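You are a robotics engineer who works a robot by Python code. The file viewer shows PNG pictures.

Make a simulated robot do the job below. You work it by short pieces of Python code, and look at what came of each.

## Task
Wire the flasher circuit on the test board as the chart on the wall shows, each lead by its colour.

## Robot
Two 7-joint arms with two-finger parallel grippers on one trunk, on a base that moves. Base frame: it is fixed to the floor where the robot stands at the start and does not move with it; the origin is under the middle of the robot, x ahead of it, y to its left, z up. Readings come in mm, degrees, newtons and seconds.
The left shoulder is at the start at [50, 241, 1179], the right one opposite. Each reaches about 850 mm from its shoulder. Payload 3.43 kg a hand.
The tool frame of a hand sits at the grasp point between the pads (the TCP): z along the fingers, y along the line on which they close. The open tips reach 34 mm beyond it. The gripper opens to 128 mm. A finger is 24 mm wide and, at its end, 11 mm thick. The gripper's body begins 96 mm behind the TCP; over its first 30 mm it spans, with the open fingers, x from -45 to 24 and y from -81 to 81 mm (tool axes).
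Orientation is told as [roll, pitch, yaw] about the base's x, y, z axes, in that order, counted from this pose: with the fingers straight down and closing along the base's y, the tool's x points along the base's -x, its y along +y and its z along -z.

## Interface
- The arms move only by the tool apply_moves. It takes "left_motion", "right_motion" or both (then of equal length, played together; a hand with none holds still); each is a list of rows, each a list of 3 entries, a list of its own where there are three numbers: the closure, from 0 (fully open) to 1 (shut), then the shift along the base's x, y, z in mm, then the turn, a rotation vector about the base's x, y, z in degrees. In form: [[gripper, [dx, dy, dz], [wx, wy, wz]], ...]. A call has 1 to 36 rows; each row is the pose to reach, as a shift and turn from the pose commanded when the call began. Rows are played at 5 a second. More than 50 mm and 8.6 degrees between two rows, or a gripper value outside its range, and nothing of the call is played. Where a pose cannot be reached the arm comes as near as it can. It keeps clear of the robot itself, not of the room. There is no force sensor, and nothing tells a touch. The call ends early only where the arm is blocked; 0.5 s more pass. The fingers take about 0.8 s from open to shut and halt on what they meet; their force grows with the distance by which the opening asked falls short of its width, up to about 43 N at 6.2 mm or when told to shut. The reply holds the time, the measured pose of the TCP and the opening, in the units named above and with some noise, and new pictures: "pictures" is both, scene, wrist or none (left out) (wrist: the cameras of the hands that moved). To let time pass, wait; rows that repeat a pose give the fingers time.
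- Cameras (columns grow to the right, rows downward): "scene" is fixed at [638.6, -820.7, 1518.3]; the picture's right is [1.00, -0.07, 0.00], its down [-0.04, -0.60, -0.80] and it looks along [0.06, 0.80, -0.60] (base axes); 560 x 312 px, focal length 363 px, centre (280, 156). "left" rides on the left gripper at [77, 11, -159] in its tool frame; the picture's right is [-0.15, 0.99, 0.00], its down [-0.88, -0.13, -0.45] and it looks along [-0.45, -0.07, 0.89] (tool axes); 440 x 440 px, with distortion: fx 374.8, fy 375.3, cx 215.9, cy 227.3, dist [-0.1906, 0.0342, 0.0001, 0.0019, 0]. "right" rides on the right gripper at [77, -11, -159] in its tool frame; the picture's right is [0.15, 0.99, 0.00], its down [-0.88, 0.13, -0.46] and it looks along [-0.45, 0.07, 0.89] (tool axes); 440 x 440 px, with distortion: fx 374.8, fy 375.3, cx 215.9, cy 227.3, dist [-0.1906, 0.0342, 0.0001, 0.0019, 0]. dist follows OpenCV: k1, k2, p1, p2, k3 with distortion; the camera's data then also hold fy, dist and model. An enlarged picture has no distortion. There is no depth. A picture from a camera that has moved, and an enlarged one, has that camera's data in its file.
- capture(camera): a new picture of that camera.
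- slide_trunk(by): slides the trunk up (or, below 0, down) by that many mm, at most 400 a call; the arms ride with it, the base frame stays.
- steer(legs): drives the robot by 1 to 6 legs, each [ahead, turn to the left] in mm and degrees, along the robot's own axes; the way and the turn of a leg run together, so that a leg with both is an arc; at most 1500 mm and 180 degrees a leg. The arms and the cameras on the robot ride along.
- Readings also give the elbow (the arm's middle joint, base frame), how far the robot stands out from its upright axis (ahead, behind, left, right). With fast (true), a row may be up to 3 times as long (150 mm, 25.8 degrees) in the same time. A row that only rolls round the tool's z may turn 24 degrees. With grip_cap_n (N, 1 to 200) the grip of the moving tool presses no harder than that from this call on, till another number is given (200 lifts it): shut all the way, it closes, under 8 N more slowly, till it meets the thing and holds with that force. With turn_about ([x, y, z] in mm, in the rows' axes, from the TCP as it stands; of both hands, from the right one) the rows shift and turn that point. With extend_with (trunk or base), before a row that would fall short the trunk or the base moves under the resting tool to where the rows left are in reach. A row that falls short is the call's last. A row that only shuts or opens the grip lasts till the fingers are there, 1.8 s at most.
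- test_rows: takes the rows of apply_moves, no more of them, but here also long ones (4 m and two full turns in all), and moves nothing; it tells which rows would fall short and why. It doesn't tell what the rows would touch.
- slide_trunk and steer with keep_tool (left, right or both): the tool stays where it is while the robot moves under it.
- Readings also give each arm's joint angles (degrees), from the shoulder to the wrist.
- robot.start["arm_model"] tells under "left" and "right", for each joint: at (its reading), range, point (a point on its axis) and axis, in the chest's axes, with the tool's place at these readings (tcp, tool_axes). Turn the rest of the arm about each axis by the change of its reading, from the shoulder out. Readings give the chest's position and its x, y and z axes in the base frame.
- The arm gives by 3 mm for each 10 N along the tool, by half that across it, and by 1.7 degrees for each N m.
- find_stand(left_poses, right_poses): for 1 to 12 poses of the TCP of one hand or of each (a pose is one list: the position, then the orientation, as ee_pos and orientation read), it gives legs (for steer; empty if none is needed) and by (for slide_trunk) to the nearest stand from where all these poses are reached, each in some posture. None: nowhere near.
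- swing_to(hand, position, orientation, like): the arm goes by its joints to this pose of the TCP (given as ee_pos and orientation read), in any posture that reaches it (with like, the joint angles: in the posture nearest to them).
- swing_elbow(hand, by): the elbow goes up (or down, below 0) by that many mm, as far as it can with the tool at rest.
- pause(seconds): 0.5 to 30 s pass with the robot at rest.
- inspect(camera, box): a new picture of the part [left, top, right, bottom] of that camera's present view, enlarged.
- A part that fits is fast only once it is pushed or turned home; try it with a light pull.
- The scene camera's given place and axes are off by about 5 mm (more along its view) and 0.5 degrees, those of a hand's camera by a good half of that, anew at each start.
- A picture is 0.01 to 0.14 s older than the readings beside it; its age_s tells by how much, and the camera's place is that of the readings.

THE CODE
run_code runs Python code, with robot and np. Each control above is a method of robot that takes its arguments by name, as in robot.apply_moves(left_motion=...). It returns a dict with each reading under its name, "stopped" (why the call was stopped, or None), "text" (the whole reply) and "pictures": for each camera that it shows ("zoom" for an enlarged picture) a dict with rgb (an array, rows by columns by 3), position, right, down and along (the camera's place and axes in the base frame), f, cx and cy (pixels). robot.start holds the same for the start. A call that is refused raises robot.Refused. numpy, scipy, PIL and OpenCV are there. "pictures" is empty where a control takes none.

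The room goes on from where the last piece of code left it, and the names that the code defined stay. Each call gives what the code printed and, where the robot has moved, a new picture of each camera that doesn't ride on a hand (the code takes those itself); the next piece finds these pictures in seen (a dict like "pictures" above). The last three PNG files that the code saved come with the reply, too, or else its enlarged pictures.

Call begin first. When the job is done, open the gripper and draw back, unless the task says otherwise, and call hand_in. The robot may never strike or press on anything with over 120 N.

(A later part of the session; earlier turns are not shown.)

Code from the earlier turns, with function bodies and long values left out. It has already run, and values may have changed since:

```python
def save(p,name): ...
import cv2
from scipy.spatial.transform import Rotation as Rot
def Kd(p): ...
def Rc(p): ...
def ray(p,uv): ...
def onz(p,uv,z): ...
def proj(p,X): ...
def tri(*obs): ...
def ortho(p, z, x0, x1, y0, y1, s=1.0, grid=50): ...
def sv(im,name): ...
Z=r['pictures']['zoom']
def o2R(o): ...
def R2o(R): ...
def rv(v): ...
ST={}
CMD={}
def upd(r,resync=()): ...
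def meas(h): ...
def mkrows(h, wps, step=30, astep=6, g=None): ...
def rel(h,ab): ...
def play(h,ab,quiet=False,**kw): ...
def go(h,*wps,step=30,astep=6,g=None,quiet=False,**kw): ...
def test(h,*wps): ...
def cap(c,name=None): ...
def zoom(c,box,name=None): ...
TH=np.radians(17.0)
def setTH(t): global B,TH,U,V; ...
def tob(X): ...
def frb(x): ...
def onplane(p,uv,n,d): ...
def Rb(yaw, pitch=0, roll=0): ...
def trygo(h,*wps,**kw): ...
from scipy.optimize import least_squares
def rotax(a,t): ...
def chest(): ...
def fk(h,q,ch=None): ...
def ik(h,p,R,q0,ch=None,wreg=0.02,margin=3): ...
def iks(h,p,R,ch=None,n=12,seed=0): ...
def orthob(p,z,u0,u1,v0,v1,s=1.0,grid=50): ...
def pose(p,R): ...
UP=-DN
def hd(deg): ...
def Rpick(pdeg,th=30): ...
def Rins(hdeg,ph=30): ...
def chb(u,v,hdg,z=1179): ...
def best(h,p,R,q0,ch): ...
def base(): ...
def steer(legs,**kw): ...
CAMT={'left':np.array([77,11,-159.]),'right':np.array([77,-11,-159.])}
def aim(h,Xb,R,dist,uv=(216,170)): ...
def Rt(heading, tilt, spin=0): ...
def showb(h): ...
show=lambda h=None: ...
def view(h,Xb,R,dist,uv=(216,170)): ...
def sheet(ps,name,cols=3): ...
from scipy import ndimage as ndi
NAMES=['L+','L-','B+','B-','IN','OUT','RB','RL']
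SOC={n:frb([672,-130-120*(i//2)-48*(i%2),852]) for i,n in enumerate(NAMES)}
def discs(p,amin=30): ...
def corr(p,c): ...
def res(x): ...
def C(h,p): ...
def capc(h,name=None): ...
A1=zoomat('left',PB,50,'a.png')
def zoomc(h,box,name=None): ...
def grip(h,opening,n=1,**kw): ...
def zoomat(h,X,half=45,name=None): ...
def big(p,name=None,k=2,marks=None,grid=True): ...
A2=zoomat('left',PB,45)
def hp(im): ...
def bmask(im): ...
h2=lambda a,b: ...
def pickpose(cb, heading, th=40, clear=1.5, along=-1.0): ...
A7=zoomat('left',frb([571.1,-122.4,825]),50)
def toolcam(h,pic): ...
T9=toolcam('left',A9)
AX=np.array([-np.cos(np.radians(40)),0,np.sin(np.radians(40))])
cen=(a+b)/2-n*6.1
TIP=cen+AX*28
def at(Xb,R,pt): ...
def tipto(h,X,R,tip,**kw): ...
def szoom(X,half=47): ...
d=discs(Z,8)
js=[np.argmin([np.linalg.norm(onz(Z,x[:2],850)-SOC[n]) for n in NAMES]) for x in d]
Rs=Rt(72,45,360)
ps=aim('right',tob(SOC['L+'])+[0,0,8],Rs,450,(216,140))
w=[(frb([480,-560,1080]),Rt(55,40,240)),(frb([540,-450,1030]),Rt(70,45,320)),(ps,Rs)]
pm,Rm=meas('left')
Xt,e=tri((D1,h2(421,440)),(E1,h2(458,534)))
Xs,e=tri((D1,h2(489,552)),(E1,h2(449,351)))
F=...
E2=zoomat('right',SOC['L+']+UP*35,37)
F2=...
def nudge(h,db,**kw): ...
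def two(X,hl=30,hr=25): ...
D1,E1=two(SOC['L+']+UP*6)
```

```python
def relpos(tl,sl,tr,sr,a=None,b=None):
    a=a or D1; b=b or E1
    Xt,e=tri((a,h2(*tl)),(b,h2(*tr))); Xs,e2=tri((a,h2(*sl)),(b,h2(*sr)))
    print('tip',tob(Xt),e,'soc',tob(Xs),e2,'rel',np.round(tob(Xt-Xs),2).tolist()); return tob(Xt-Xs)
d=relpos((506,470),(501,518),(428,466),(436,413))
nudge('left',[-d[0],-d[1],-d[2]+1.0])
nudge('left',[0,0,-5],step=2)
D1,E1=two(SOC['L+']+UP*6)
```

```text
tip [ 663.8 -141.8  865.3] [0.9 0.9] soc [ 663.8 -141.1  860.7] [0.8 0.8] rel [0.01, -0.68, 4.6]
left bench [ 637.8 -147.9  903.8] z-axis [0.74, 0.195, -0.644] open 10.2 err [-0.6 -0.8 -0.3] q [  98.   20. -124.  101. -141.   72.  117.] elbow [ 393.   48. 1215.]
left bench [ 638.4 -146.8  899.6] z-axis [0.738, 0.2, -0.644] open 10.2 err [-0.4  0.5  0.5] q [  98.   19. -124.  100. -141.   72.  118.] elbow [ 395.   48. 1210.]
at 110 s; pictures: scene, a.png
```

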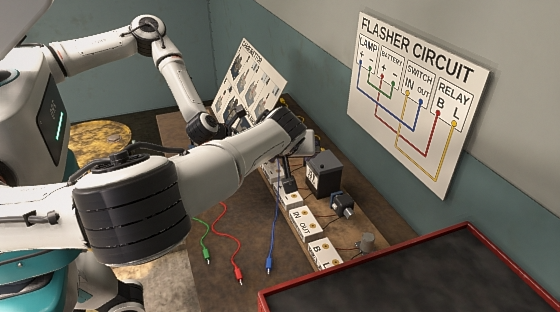

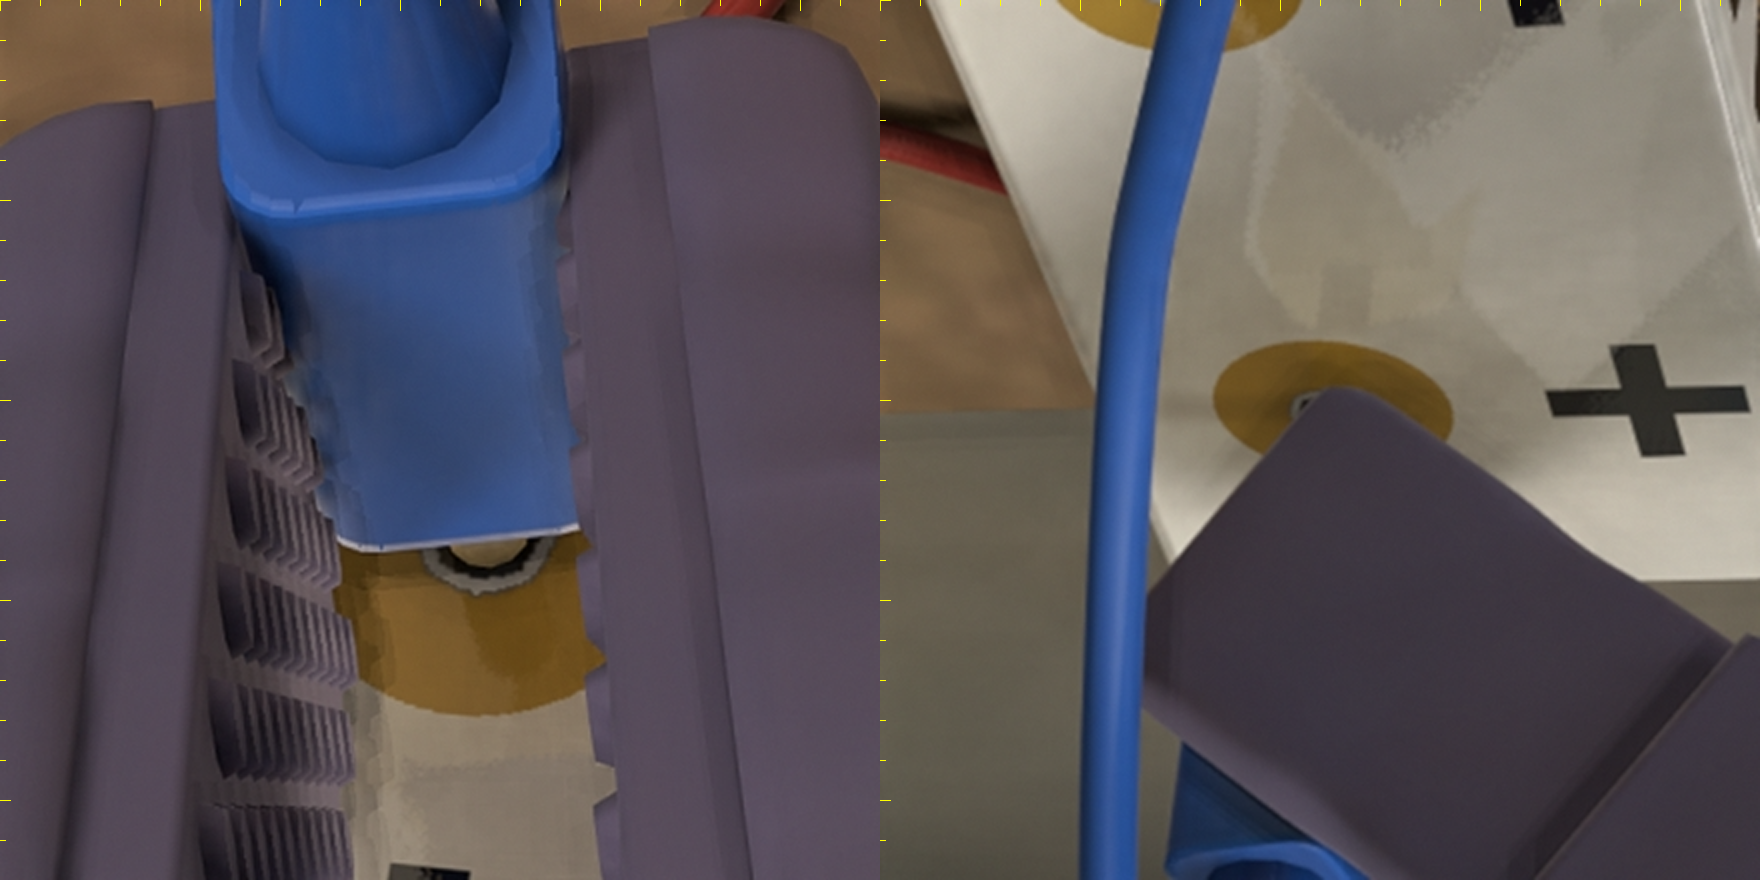

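```python
def push(h,n,dz=2.0,lim=4.0):
    for i in range(n):
        nudge(h,[0,0,-dz],quiet=True); p,R=meas(h); e=tob(p-CMD[h][0])
        print('cmd z %.1f meas %.1f'%(CMD[h][0][2],p[2]),'err',e,'rot',Rot.from_matrix(R@CMD[h][1].T).as_rotvec(degrees=True)@B,'open',ST[h+'_opening'])
        if e[2]>lim: break
push('left',6,lim=3.5)
D1,E1=two(SOC['L+']+UP*10,37,37)
```

```text
cmd z 897.1 meas 898.0 err [0.2 0.9 0.9] rot [ 0.1 -0.1 -0. ] open 10.2
cmd z 895.1 meas 897.1 err [-0.4 -0.   2. ] rot [ 0.1 -0.1  0.1] open 10.2
cmd z 893.1 meas 894.9 err [-0.7  0.8  1.8] rot [ 0.1 -0.2 -0. ] open 10.2
cmd z 891.1 meas 893.6 err [-0.4  0.3  2.5] rot [ 0.3 -0.3  0.2] open 10.2
cmd z 889.1 meas 892.9 err [0.4 0.2 3.8] rot [ 0.3 -0.3  0.2] open 10.2
at 112 s; pictures: scene, a.png
```

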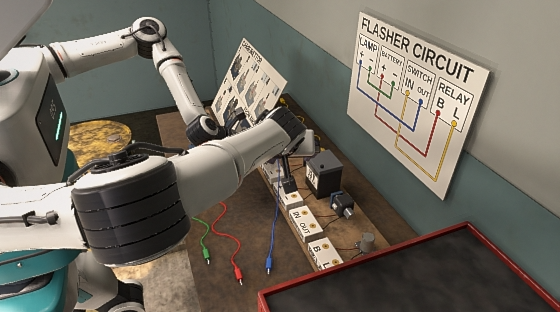

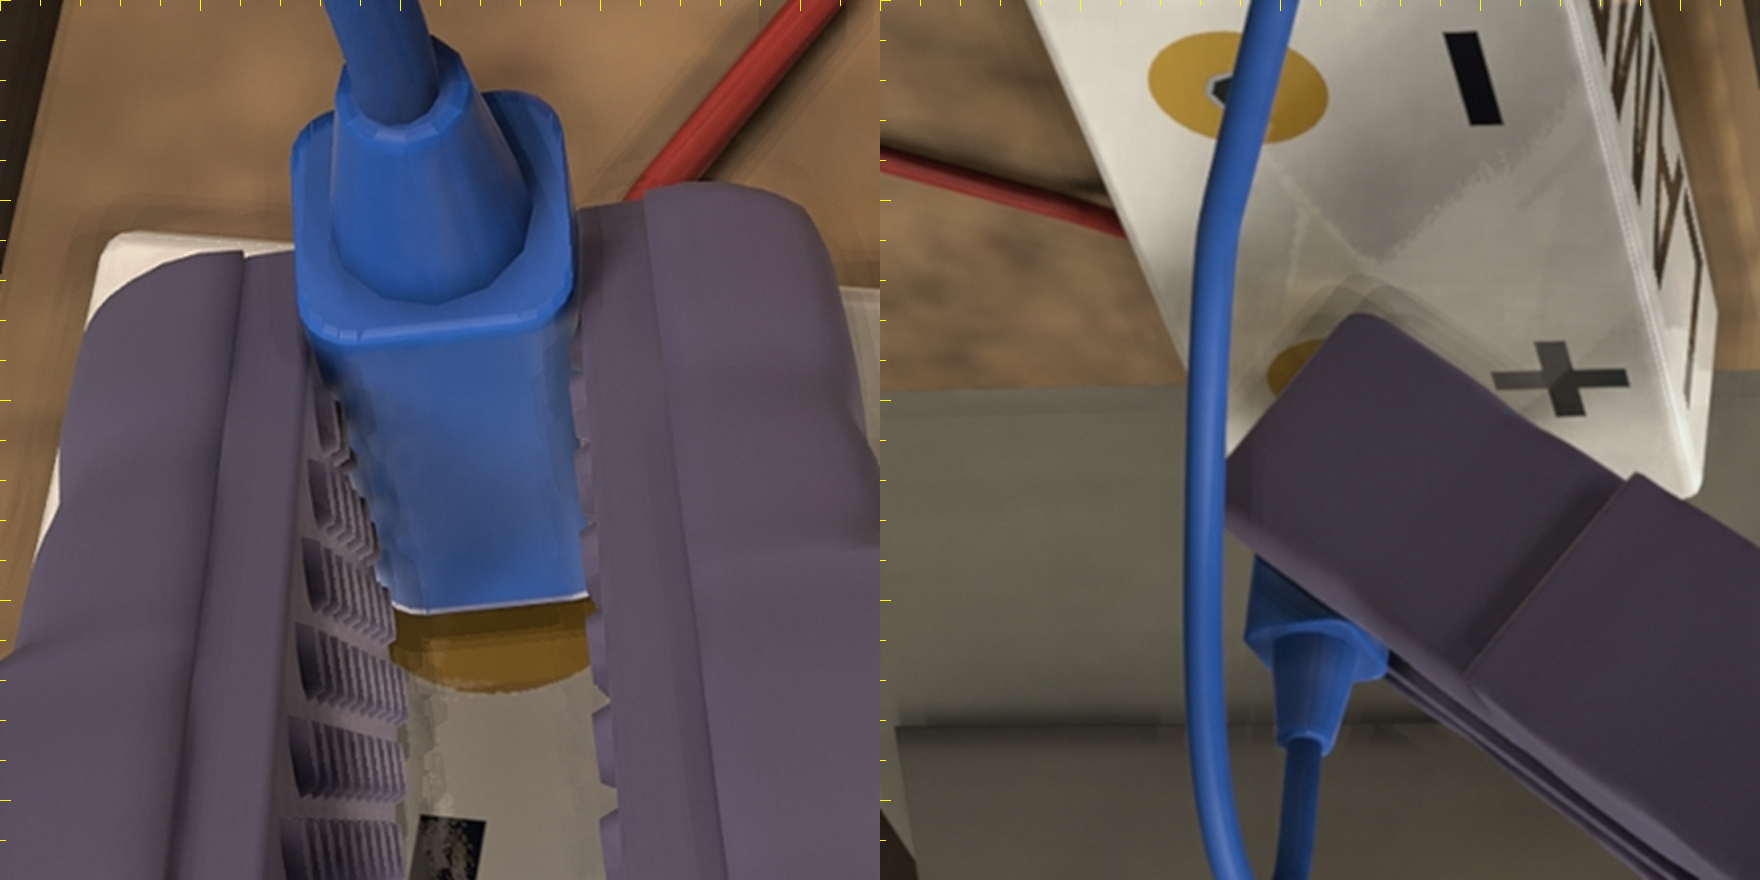

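```python
push('left',4,dz=1.5,lim=6.5)
D1,E1=two(SOC['L+']+UP*10,37,37)
```

```text
cmd z 887.6 meas 892.2 err [0.5 0.2 4.6] rot [ 0.3 -0.5  0.2] open 10.2
cmd z 886.1 meas 892.0 err [0.5 0.1 5.9] rot [ 0.3 -0.5  0.2] open 10.2
cmd z 884.6 meas 890.5 err [-0.   0.2  5.9] rot [ 0.3 -0.5  0.2] open 10.2
cmd z 883.1 meas 890.5 err [-0.   0.2  7.4] rot [ 0.3 -0.5  0.3] open 10.2
at 114 s; pictures: scene, a.png
```

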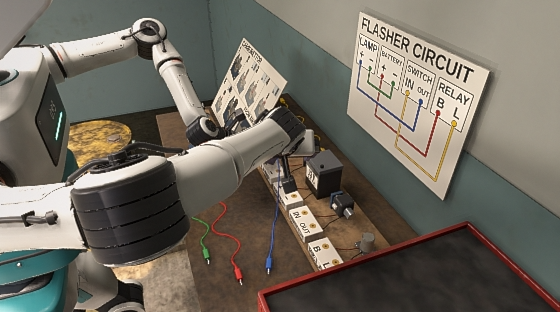

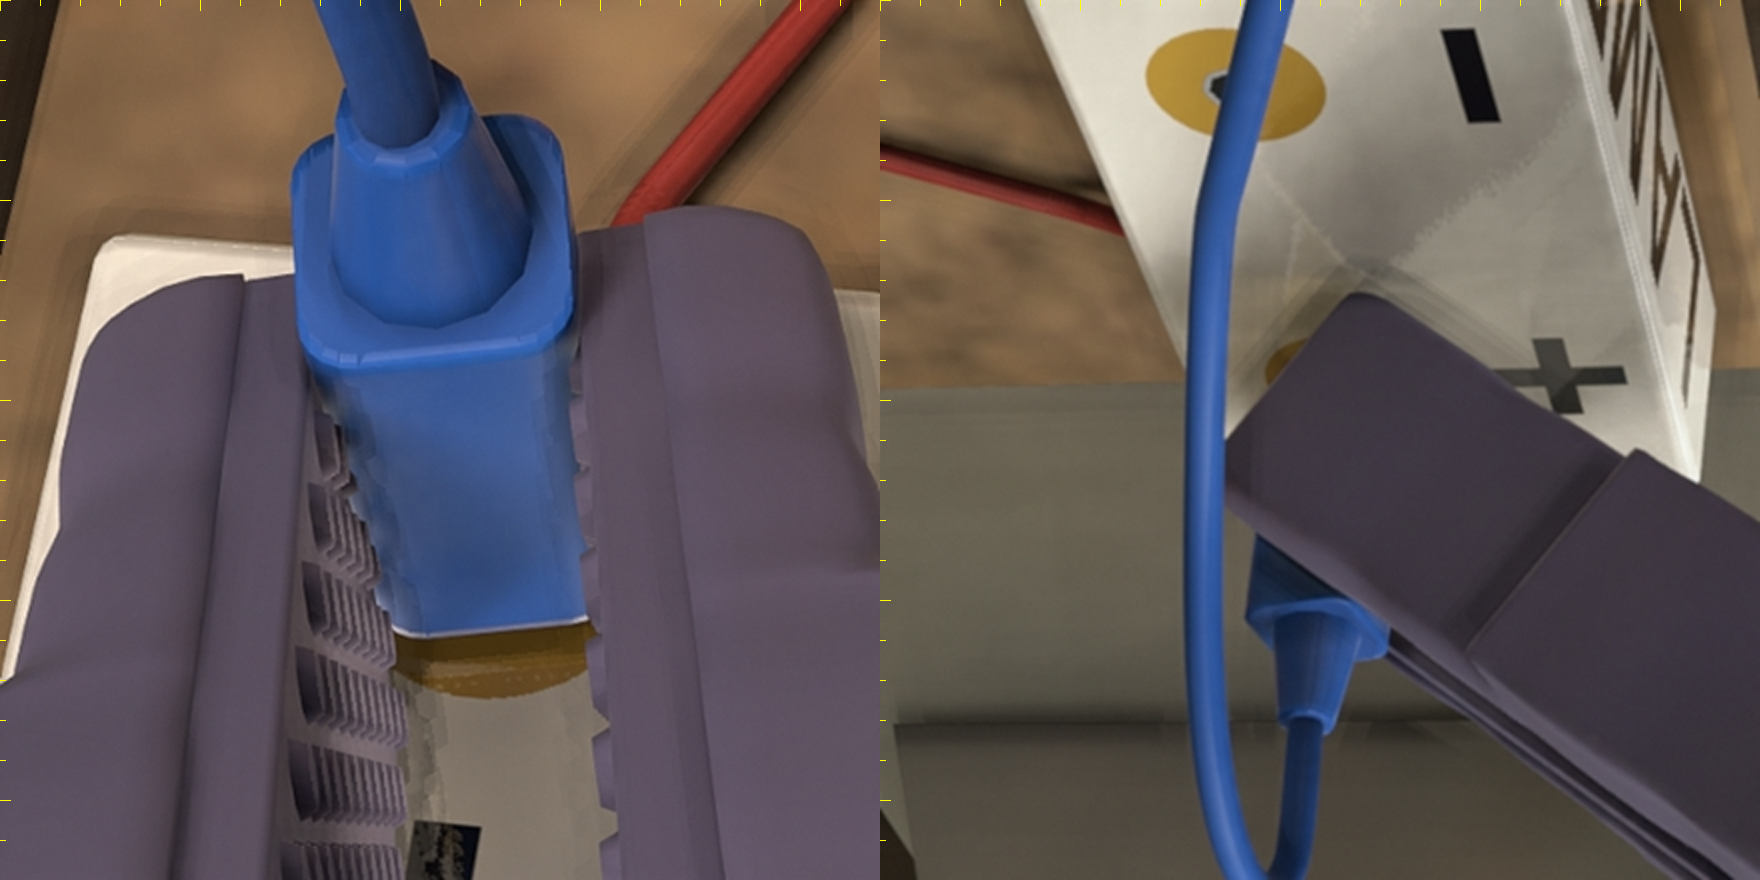

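```python
nudge('left',[0,0,6.5],step=2)
PINS=CMD['left']
grip('left',28)
p,R=CMD['left']; go('left',(p-R[:,2]*40,R),step=10)
D1,E1=two(SOC['L+']+UP*15,37,25)
```

```text
left bench [ 638.8 -147.   890.7] z-axis [0.743, 0.201, -0.639] open 10.2 err [0.1 0.4 1.1] q [  96.   19. -124.  100. -143.   72.  118.] elbow [ 394.   51. 1207.]
left bench [ 639.  -149.1  890.7] z-axis [0.743, 0.191, -0.641] open 27.8 err [ 0.9 -1.6  1.1] q [  96.   19. -124.  100. -143.   72.  118.] elbow [ 394.   51. 1207.]
left bench [ 609.3 -155.3  915.5] z-axis [0.741, 0.195, -0.643] open 28.0 err [ 0.3 -0.   0.2] q [ 100.   20. -123.  107. -141.   77.  120.] elbow [ 389.   53. 1224.]
at 117 s; pictures: scene, a.png
```

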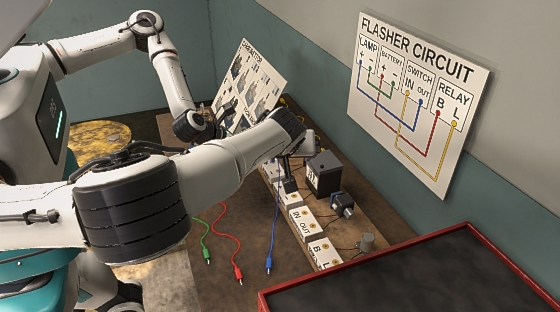

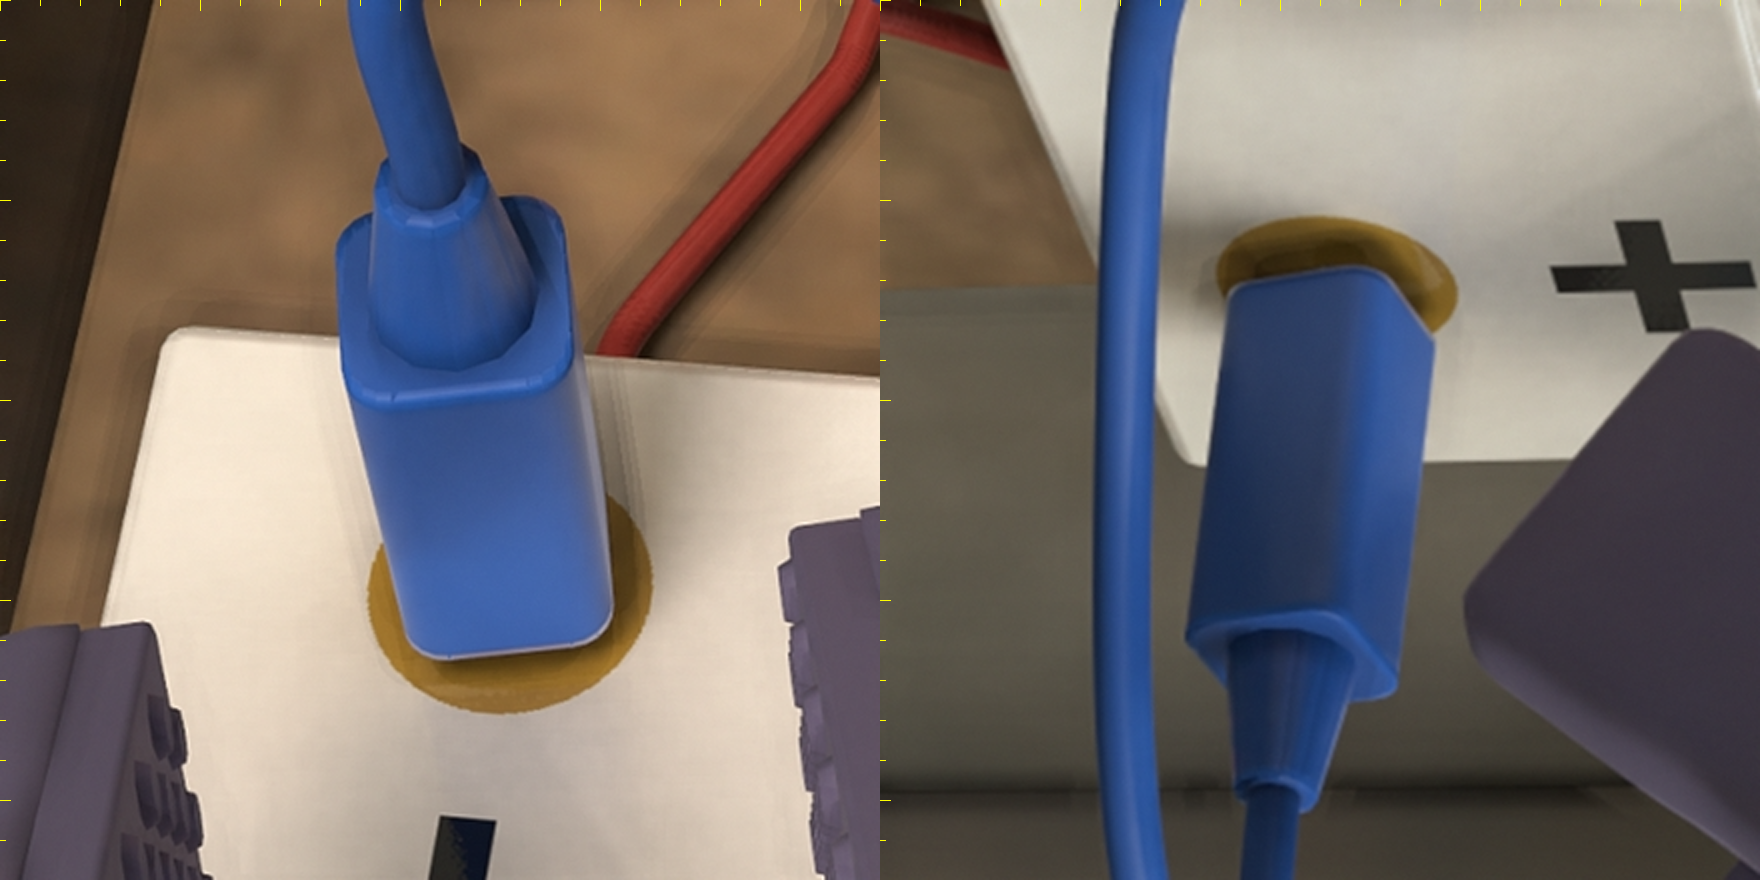

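```python
p,R=PINS; go('left',(p+UP*7-R[:,2]*40,R),(p+UP*7+frb([0,0.8,0]),R),step=10)
grip('left',0)
Da,Ea=two(SOC['L+']+UP*15,37,25)
push('left',7,dz=1.5,lim=9)
D1,E1=two(SOC['L+']+UP*15,37,25)
sheet([big(Da),big(Ea),big(D1),big(E1)],'a.png',2)
```

```text
left bench [ 638.  -145.6  895.8] z-axis [0.739, 0.196, -0.644] open 28.0 err [-0.8  0.7 -0.8] q [  97.   20. -124.  100. -143.   72.  118.] elbow [ 391.   51. 1208.]
left bench [ 638.  -145.6  895.8] z-axis [0.739, 0.196, -0.644] open 10.3 err [-0.8  0.7 -0.8] q [  96.   20. -124.  100. -143.   72.  118.] elbow [ 391.   51. 1208.]
cmd z 895.1 meas 895.8 err [-0.7  0.8  0.7] rot [-0.3  0.   0.1] open 10.3
cmd z 893.6 meas 895.8 err [-0.7  0.8  2.2] rot [-0.2 -0.2  0.1] open 10.3
cmd z 892.1 meas 895.6 err [-0.9  0.6  3.5] rot [ 0.  -0.4  0.2] open 10.3
cmd z 890.6 meas 895.5 err [-0.9  0.5  4.9] rot [ 0.1 -0.6  0. ] open 10.3
cmd z 889.1 meas 895.0 err [-0.4 -0.2  5.9] rot [ 0.2 -0.6  0.1] open 10.3
cmd z 887.6 meas 891.4 err [-1.6 -1.4  3.8] rot [ 0.3 -0.5  0.2] open 10.3
cmd z 886.1 meas 891.4 err [-1.6 -1.4  5.3] rot [ 0.3 -0.6  0.2] open 10.3
at 122 s; pictures: scene, a.png
```

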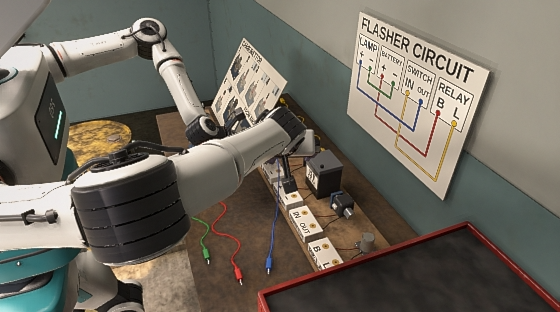

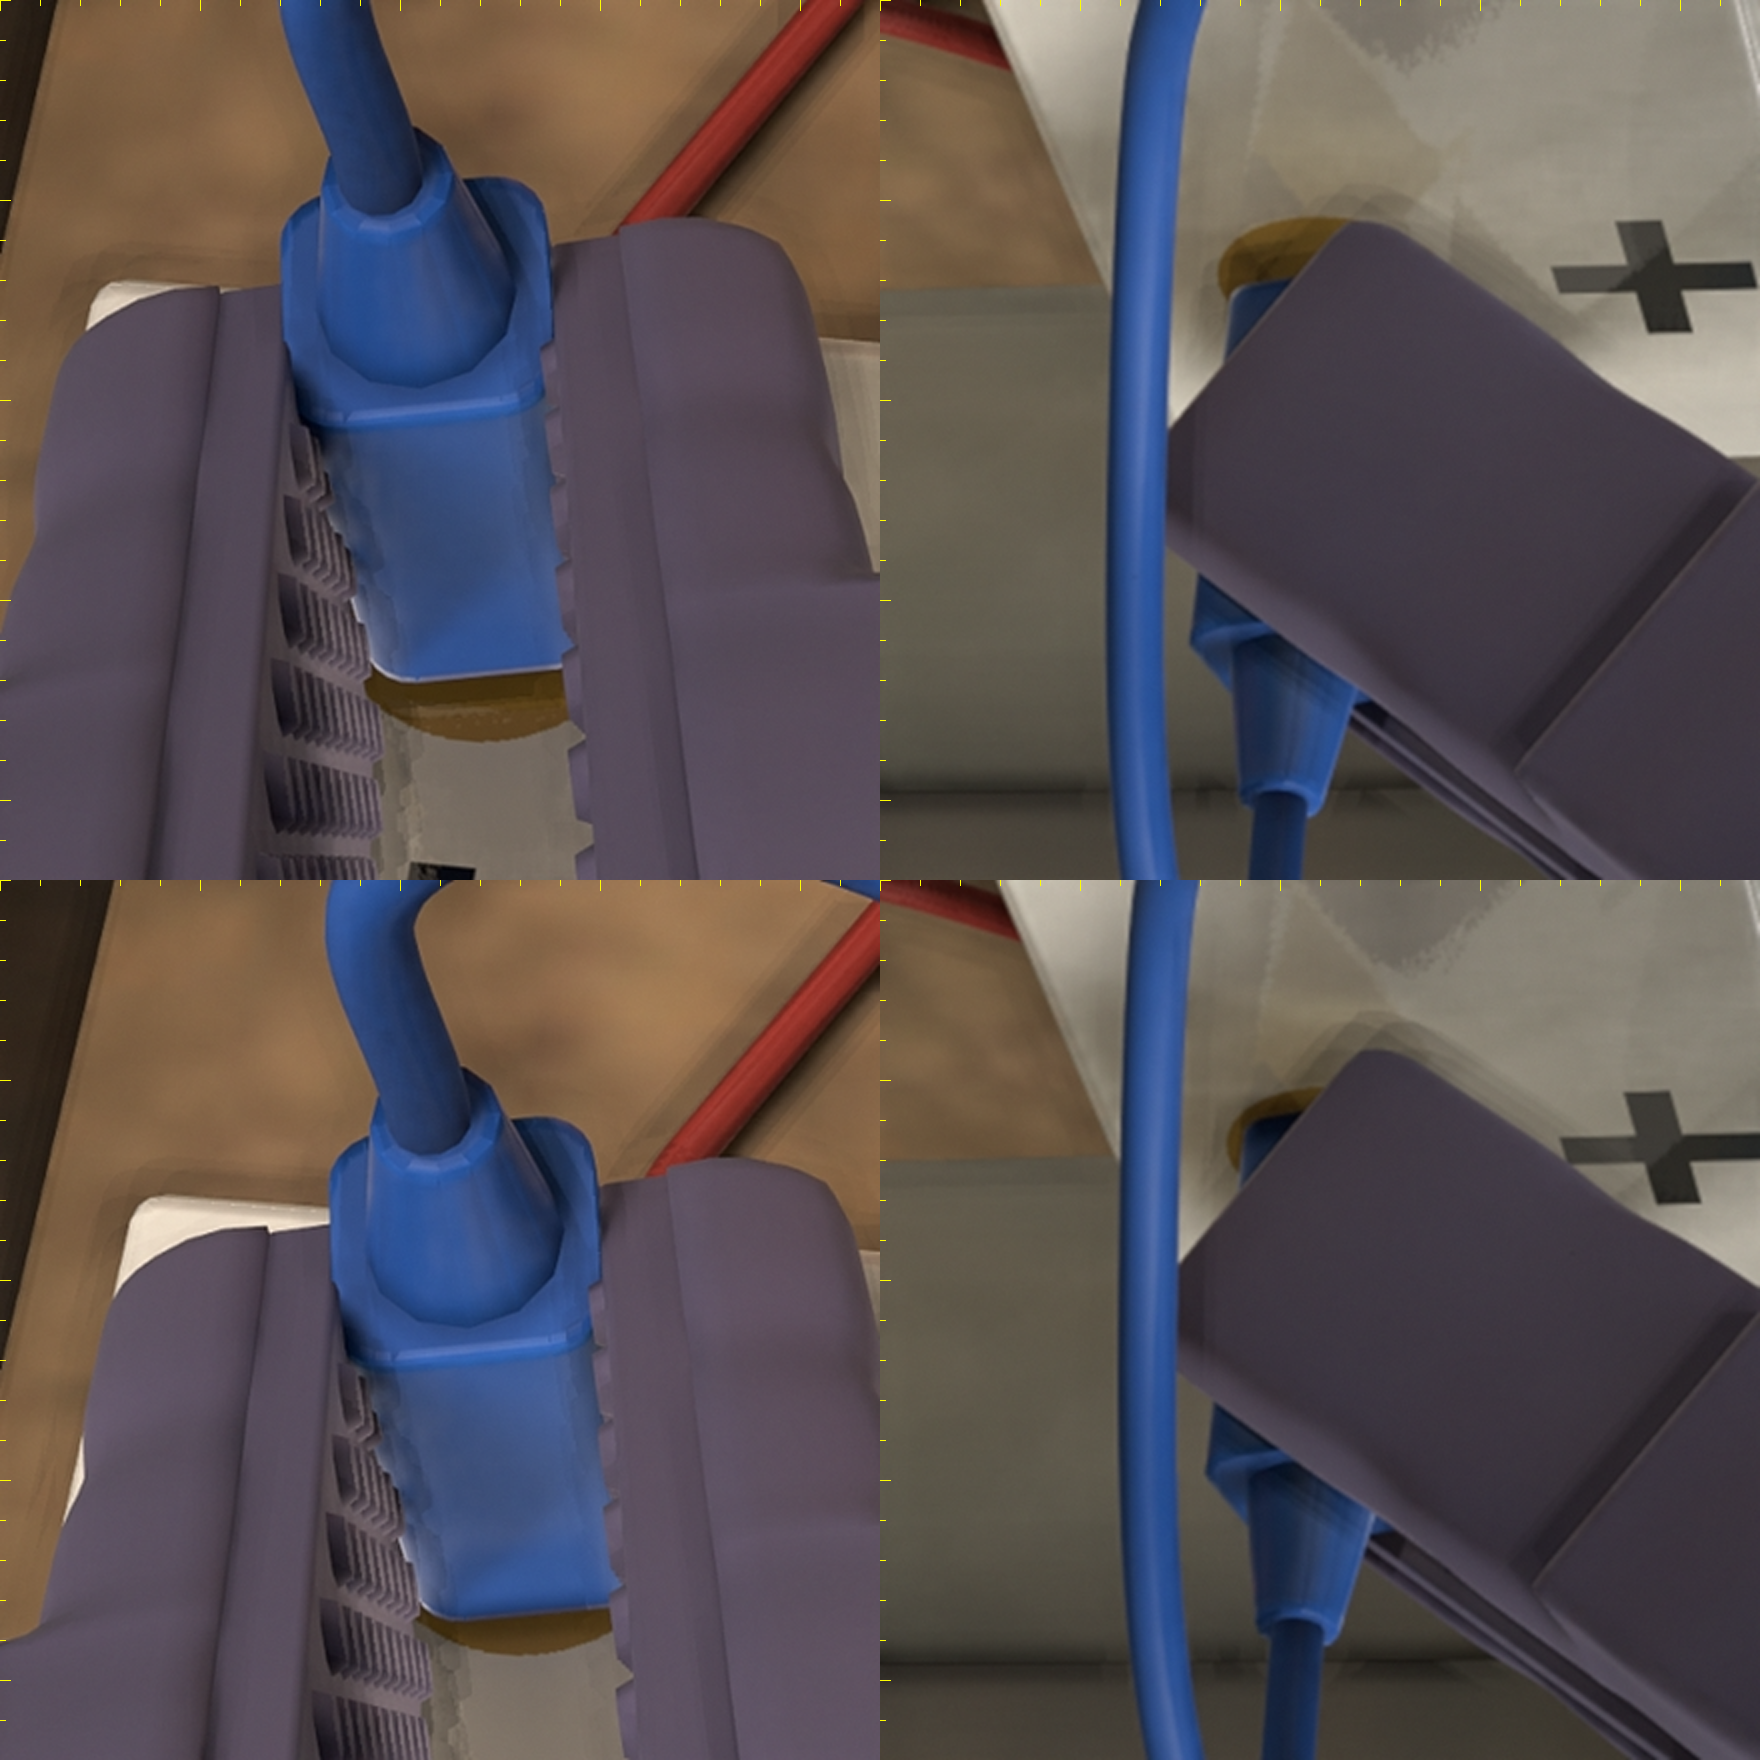

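```python
push('left',2,dz=1.2,lim=9)
zseat=meas('left')[0][2]
nudge('left',[0,0,zseat-CMD['left'][0][2]],step=2)
push('left',2,dz=-1.0)
nudge('left',[0,0,-2])
grip('left',28)
p,R=CMD['left']; go('left',(p-R[:,2]*45,R),step=10)
D1,E1=two(SOC['L+']+UP*15,37,25)
```

```text
cmd z 884.9 meas 891.3 err [-1.7 -1.4  6.4] rot [ 0.3 -0.8  0.2] open 10.3
cmd z 883.7 meas 891.2 err [-1.8 -1.4  7.5] rot [ 0.3 -0.9  0.2] open 10.3
left bench [ 637.2 -147.8  891.6] z-axis [0.742, 0.203, -0.639] open 10.3 err [-0.9 -1.6  0.4] q [  97.   19. -125.  100. -143.   72.  119.] elbow [ 396.   43. 1209.]
cmd z 892.2 meas 891.6 err [-1.3 -1.3 -0.6] rot [ 0.3 -0.2  0.2] open 10.3
cmd z 893.2 meas 891.7 err [-1.2 -1.1 -1.5] rot [-0.   0.1 -0. ] open 10.3
left bench [ 637.4 -147.6  891.7] z-axis [0.74, 0.197, -0.643] open 10.3 err [-0.8 -1.4  0.5] q [  97.   19. -125.  100. -142.   71.  118.] elbow [ 394.   48. 1210.]
left bench [ 638.4 -145.9  890.7] z-axis [0.74, 0.197, -0.643] open 28.3 err [-0.3  0.5 -0.5] q [  97.   19. -125.  100. -143.   71.  119.] elbow [ 392.   47. 1206.]
left bench [ 606.2 -156.4  920.4] z-axis [0.742, 0.196, -0.641] open 28.3 err [ 1.1 -0.6  0.3] q [ 100.   20. -123.  108. -141.   78.  120.] elbow [ 392.   51. 1224.]
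at 128 s; pictures: scene, a.png
```

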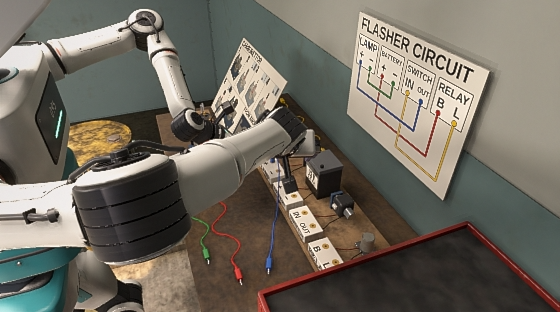

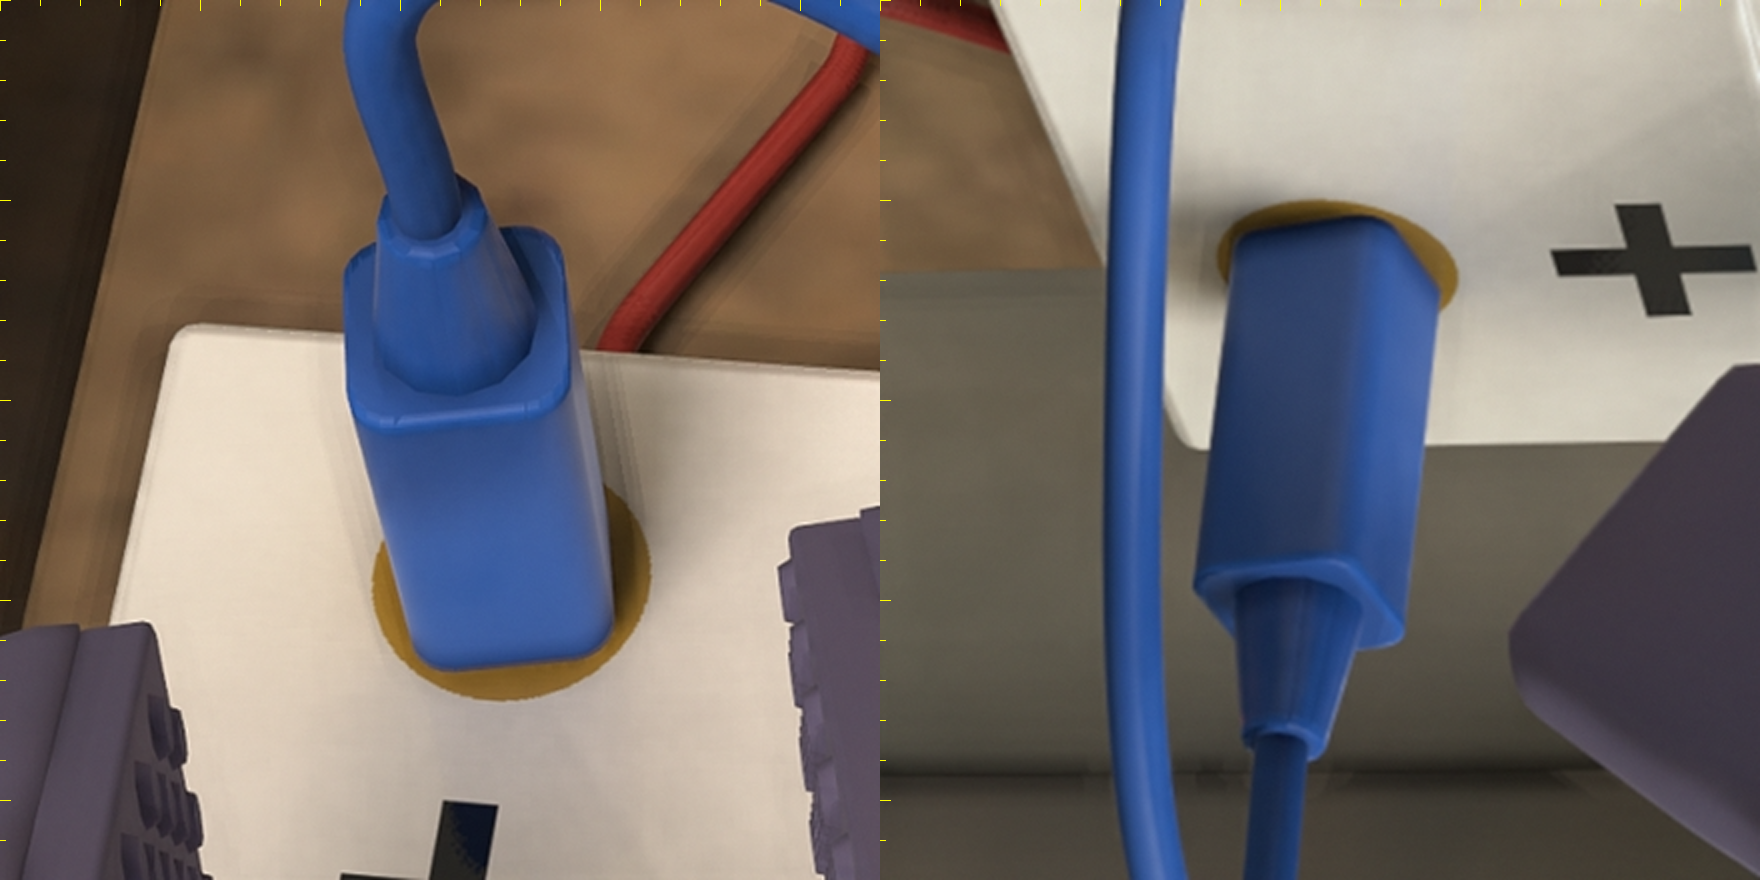

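```python
ZB=820.0; ZT=ZB+12.1
n=np.array([-np.sin(np.radians(40)),0,-np.cos(np.radians(40))])
a=onplane(T9,h2(405,420),n,ZT-853.6); b=onplane(T9,h2(445,617),n,ZT-853.6); c=(a+b)/2-n*6.1
print('cen',c,'len',np.linalg.norm(b-a),'corner along',(np.array([12,0,34])-c)@AX,'tip',c+AX*27.5)
p,R=CMD['left']; go('left',(p+frb([-30,0,60]),R),step=20)
w=[(frb([540,-450,1060]),Rt(65,42,300)),(frb([520,-480,1070]),Rt(40,35,210)),(frb([540,-480,1060]),Rt(0,20,100)),(frb([540,-450,1040]),Rt(-85,15,0))]
trygo('right',*w,astep=8)
F0=capc('right','a.png')
```

```text
cen [ 5.2  0.5 31.6] len 25.94329090419255 corner along -3.6797225064687415 tip [-15.8   0.5  49.3]
left bench [ 576.1 -156.5  980.2] z-axis [0.742, 0.196, -0.641] open 28.3 err [ 1.1 -0.8  0.1] q [ 107.   23. -119.  118. -134.   83.  119.] elbow [ 379.   68. 1262.]
NOT DONE: right hand would fall short: row 6, 7 (row 6: joint 6, 7 at its end (1 is at the shoulder); short by 4.0 mm and 136.0 degrees; another posture of the arm reaches the last pose; with extend_with the robot looks for a place from which the rows are in reach)
at 130 s; pictures: scene, a.png
```

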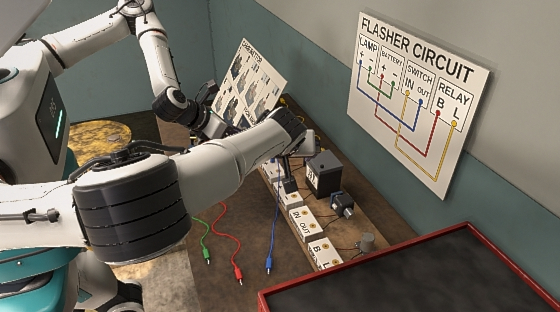

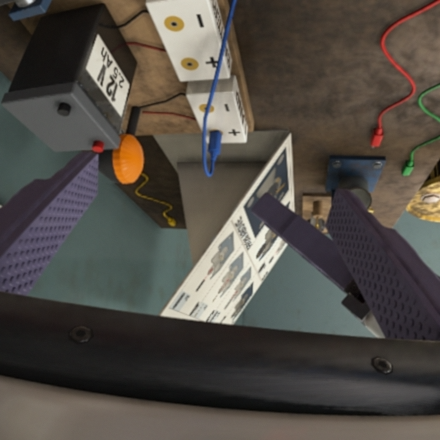

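```python
def test(h,*wps):
    for st,ast in ((30,8),(50,12),(80,20),(150,30),(400,40)):
        ab=mkrows(h,wps,step=st,astep=ast)
        if len(ab)<=36: break
    return robot.test_rows(**{h+'_motion':rel(h,ab)})['text']
for x in w:
    if not trygo('right',x,astep=8): break
F0=capc('right','a.png')
```

```text
right bench [ 540.9 -451.2 1060.2] z-axis [0.278, 0.605, -0.746] open 128.3 err [ 1.2 -0.8  0.2] q [ 122.   61. -120.  109.  -56.   46.   89.] elbow [ 243. -783. 1263.]
right bench [ 520.1 -479.7 1069.8] z-axis [0.443, 0.366, -0.819] open 128.3 err [-0.   0.3 -0.2] q [ 130.   65. -120.  122.  -82.   53.   46.] elbow [ 219. -794. 1266.]
right bench [ 539.3 -478.8 1059.7] z-axis [0.342, 0.0, -0.94] open 128.3 err [-1.   0.9 -0.3] q [ 128.   44. -119.  112.  -83.   70.  -17.] elbow [ 288. -725. 1322.]
right bench [ 539.  -451.1 1040.6] z-axis [0.02, -0.255, -0.967] open 128.3 err [-0.7 -1.3  0.6] q [ 120.   23. -118.   89.  -70.   89.  -38.] elbow [ 355. -627. 1326.]
at 138 s; pictures: scene, a.png
```

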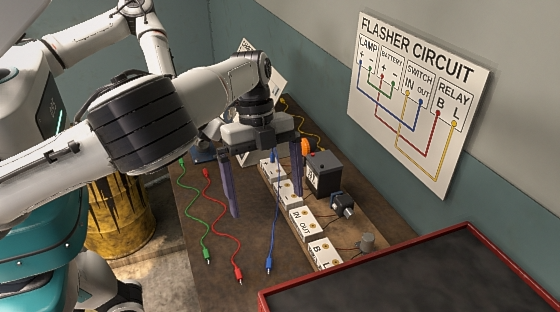

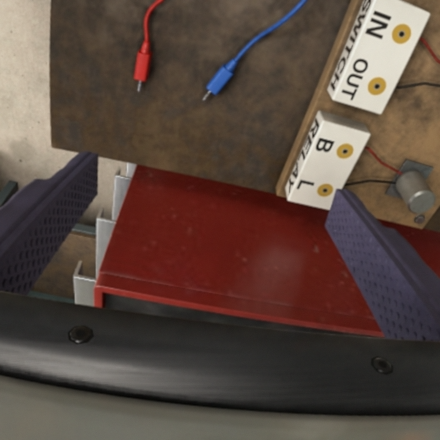

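```python
def cmask(im,col):
    hsv=cv2.cvtColor(cv2.GaussianBlur(im,(0,0),0.7),cv2.COLOR_RGB2HSV); H,S,Vv=[hsv[...,i].astype(int) for i in range(3)]
    if col=='blue': m=(H>98)&(H<122)&(S>95)
    if col=='red': m=((H<7)|(H>172))&(S>115)&(Vv>60)
    if col=='green': m=(H>50)&(H<85)&(S>70)
    if col=='yellow': m=(H>17)&(H<32)&(S>150)&(Vv>55)
    return ndi.binary_fill_holes(ndi.binary_closing(m,iterations=2))
PW,PL,PR=12.0,26.0,1.9
def boxpts(W=None,L=None):
    W=W or PW; L=L or PL
    pts=[]
    for s_,ins in ((-L/2,0.5),(-L/2+.5,0),(L/2-.5,0),(L/2,0.5)):
        for qx,qy,a0 in ((1,1,0),(-1,1,90),(-1,-1,180),(1,-1,270)):
            for a in np.radians(a0+np.arange(0,91,15)):
                pts.append([s_,qx*(W/2-PR)+(PR-ins)*np.cos(a),qy*(W/2-PR)+(PR-ins)*np.sin(a)])
    return np.array(pts)
def conepts(L=None):
    L=L or PL; a=np.radians(np.arange(0,360,20))
    return np.vstack([np.c_[np.full(len(a),-L/2),4.6*np.cos(a),4.6*np.sin(a)],np.c_[np.full(len(a),-L/2-10.5),3.0*np.cos(a),3.0*np.sin(a)]])
from scipy.spatial import ConvexHull
def outline(p,c,Rw,W=None,L=None,N=120):
    uv=proj(p,c+boxpts(W,L)@Rw.T); hull=uv[ConvexHull(uv).vertices]
    cen_=proj(p,c)[0]; ang=np.linspace(0,2*np.pi,N,endpoint=False); d=np.c_[np.cos(ang),np.sin(ang)]
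    eq=ConvexHull(uv).equations; den=d@eq[:,:2].T; num=-(eq[:,:2]@cen_+eq[:,2])
    t=np.where(den>1e-9,num/np.maximum(den,1e-9),1e9).min(1); o=cen_+d*t[:,None]
    e2=ConvexHull(proj(p,c+conepts(L)@Rw.T)).equations
    keep=(o@e2[:,:2].T+e2[:,2]).max(1)>5
    return o,keep
def Rplug(head,roll=0,pitch=0):
    return rv([0,0,head+np.degrees(TH)])@rv([0,pitch,0])@rv([roll,0,0])
def sdf(m): return ndi.distance_transform_edt(~m)-ndi.distance_transform_edt(m)+np.where(m,0.5,-0.5)
def fitplug(pics,col,c0,head0,freez=False,freesize=False,freeroll=False,z=None):
    D=[sdf(cmask(p['rgb'],col)) for p in pics]; z=ZB+6 if z is None else z
    x=np.array([c0[0],c0[1],head0,z,PW,PL,0.]); free=[0,1,2]+([3] if freez else [])+([4,5] if freesize else [])+([6] if freeroll else [])
    def mdl(x): return frb([x[0],x[1],x[3]]),Rplug(x[2],x[6]),x[4],x[5]
    for it,fs in enumerate((30,8,1.5,1.0)):
        keeps=[outline(p,*mdl(x))[1] for p in pics]; fr=free if it>=2 else [0,1,2]
        def f(y):
            xx=x.copy(); xx[fr]=y; r=[]
            for p,d,k in zip(pics,D,keeps):
                o,_=outline(p,*mdl(xx)); r.append(ndi.map_coordinates(d,[o[k,1],o[k,0]],order=1,mode='nearest'))
            return np.concatenate(r)
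        s=least_squares(f,x[fr],loss='cauchy',f_scale=fs,diff_step=None,x_scale=1.0); x[fr]=s.x
    print('plug u,v,head,z,W,L,roll',np.round(x,2).tolist(),'med res',round(float(np.median(np.abs(s.fun))),2))
    ims=[]
    for p in pics:
        im=big(p); o,k=outline(p,*mdl(x))
        for q in o[k]: cv2.circle(im,(int(q[0]*2+.5),int(q[1]*2+.5)),1,(255,255,255),-1)
        ims.append(im)
    return x,ims
for p in (A1,A2,A7): x,ims=fitplug([p],'blue',[571,-128],83,freesize=True)
x,ims=fitplug([A1,A2,A7],'blue',[571,-128],83,freesize=True,freez=True)
c0=tob(onz(F0,(220,80),826)); c1=tob(onz(F0,(204,99),826)); h0=np.degrees(np.arctan2(*(c1-c0)[[1,0]])); print(c0,h0)
F1=zoomat('right',frb(c0),30)
x,im2=fitplug([F1],'blue',c0,h0,freesize=True)
sheet([ims[2],im2[0]],'a.png',2)
```

```text
plug u,v,head,z,W,L,roll [571.08, -125.3, 82.6, 826.0, 11.57, 27.14, 0.0] med res 0.34
plug u,v,head,z,W,L,roll [570.03, -127.46, 82.88, 826.0, 10.89, 27.97, 0.0] med res 0.36
plug u,v,head,z,W,L,roll [570.64, -126.5, 83.04, 826.0, 11.47, 27.63, 0.0] med res 0.44
plug u,v,head,z,W,L,roll [570.92, -125.15, 82.71, 824.88, 11.66, 28.73, 0.0] med res 0.98
[ 537.8 -463.9  826. ] -115.07594735148432
plug u,v,head,z,W,L,roll [537.8, -463.23, -114.13, 826.0, 11.59, 26.97, 0.0] med res 0.37
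at 138 s; pictures: a.png
```

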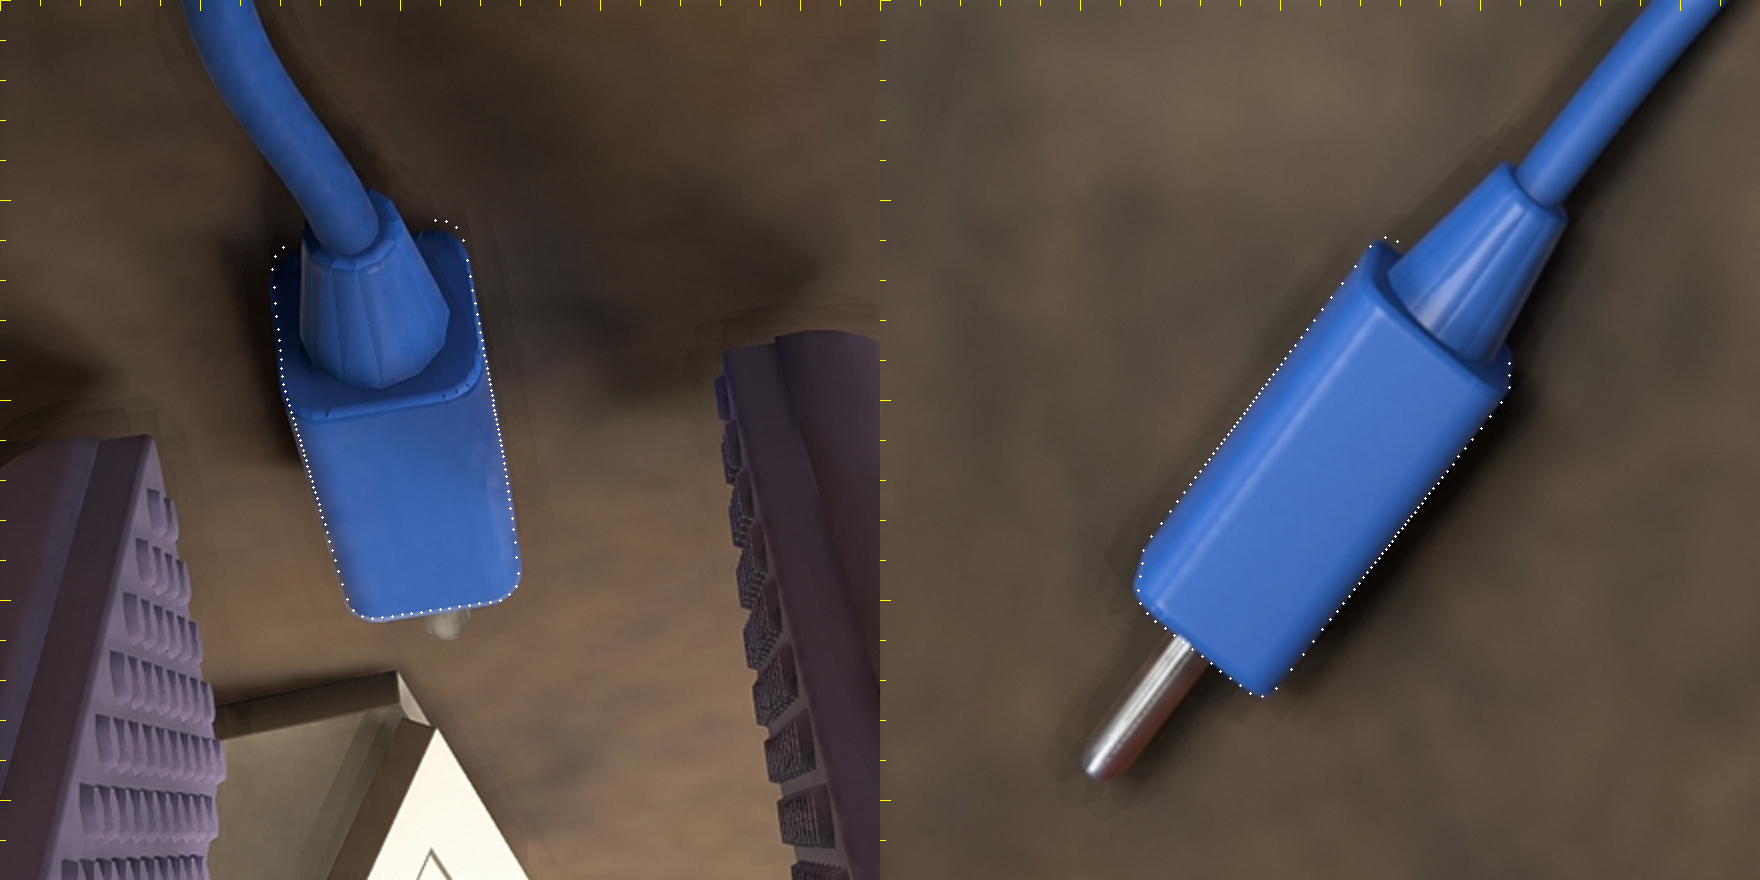

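```python
PW,PL=11.7,26.6
xb=x.copy()
pp,Rp=pickpose(xb[:2],xb[2],along=-8,clear=1.5)
grip('right',34,quiet=True)
trygo('right',(pp+UP*90,Rpick(xb[2],32)),(pp+UP*22,Rp),step=20)
F2=zoomat('right',frb([xb[0],xb[1],830]),55)
x,ims=fitplug([F2],'blue',xb,xb[2])
x,ims=fitplug([F1,F2],'blue',xb,xb[2],freez=True)
sheet(ims,'a.png',2)
```

```text
right bench [ 545.8 -444.5  876.1] z-axis [-0.264, -0.583, -0.768] open 34.0 err [-0.4 -0.3 -1.2] q [  94.   -4. -133.   51.  -70.   99.  -19.] elbow [ 408. -480. 1192.]
plug u,v,head,z,W,L,roll [536.69, -463.11, -113.9, 826.0, 11.7, 26.6, 0.0] med res 0.74
plug u,v,head,z,W,L,roll [537.7, -463.32, -113.0, 826.27, 11.7, 26.6, 0.0] med res 1.07
at 141 s; pictures: scene, a.png
```

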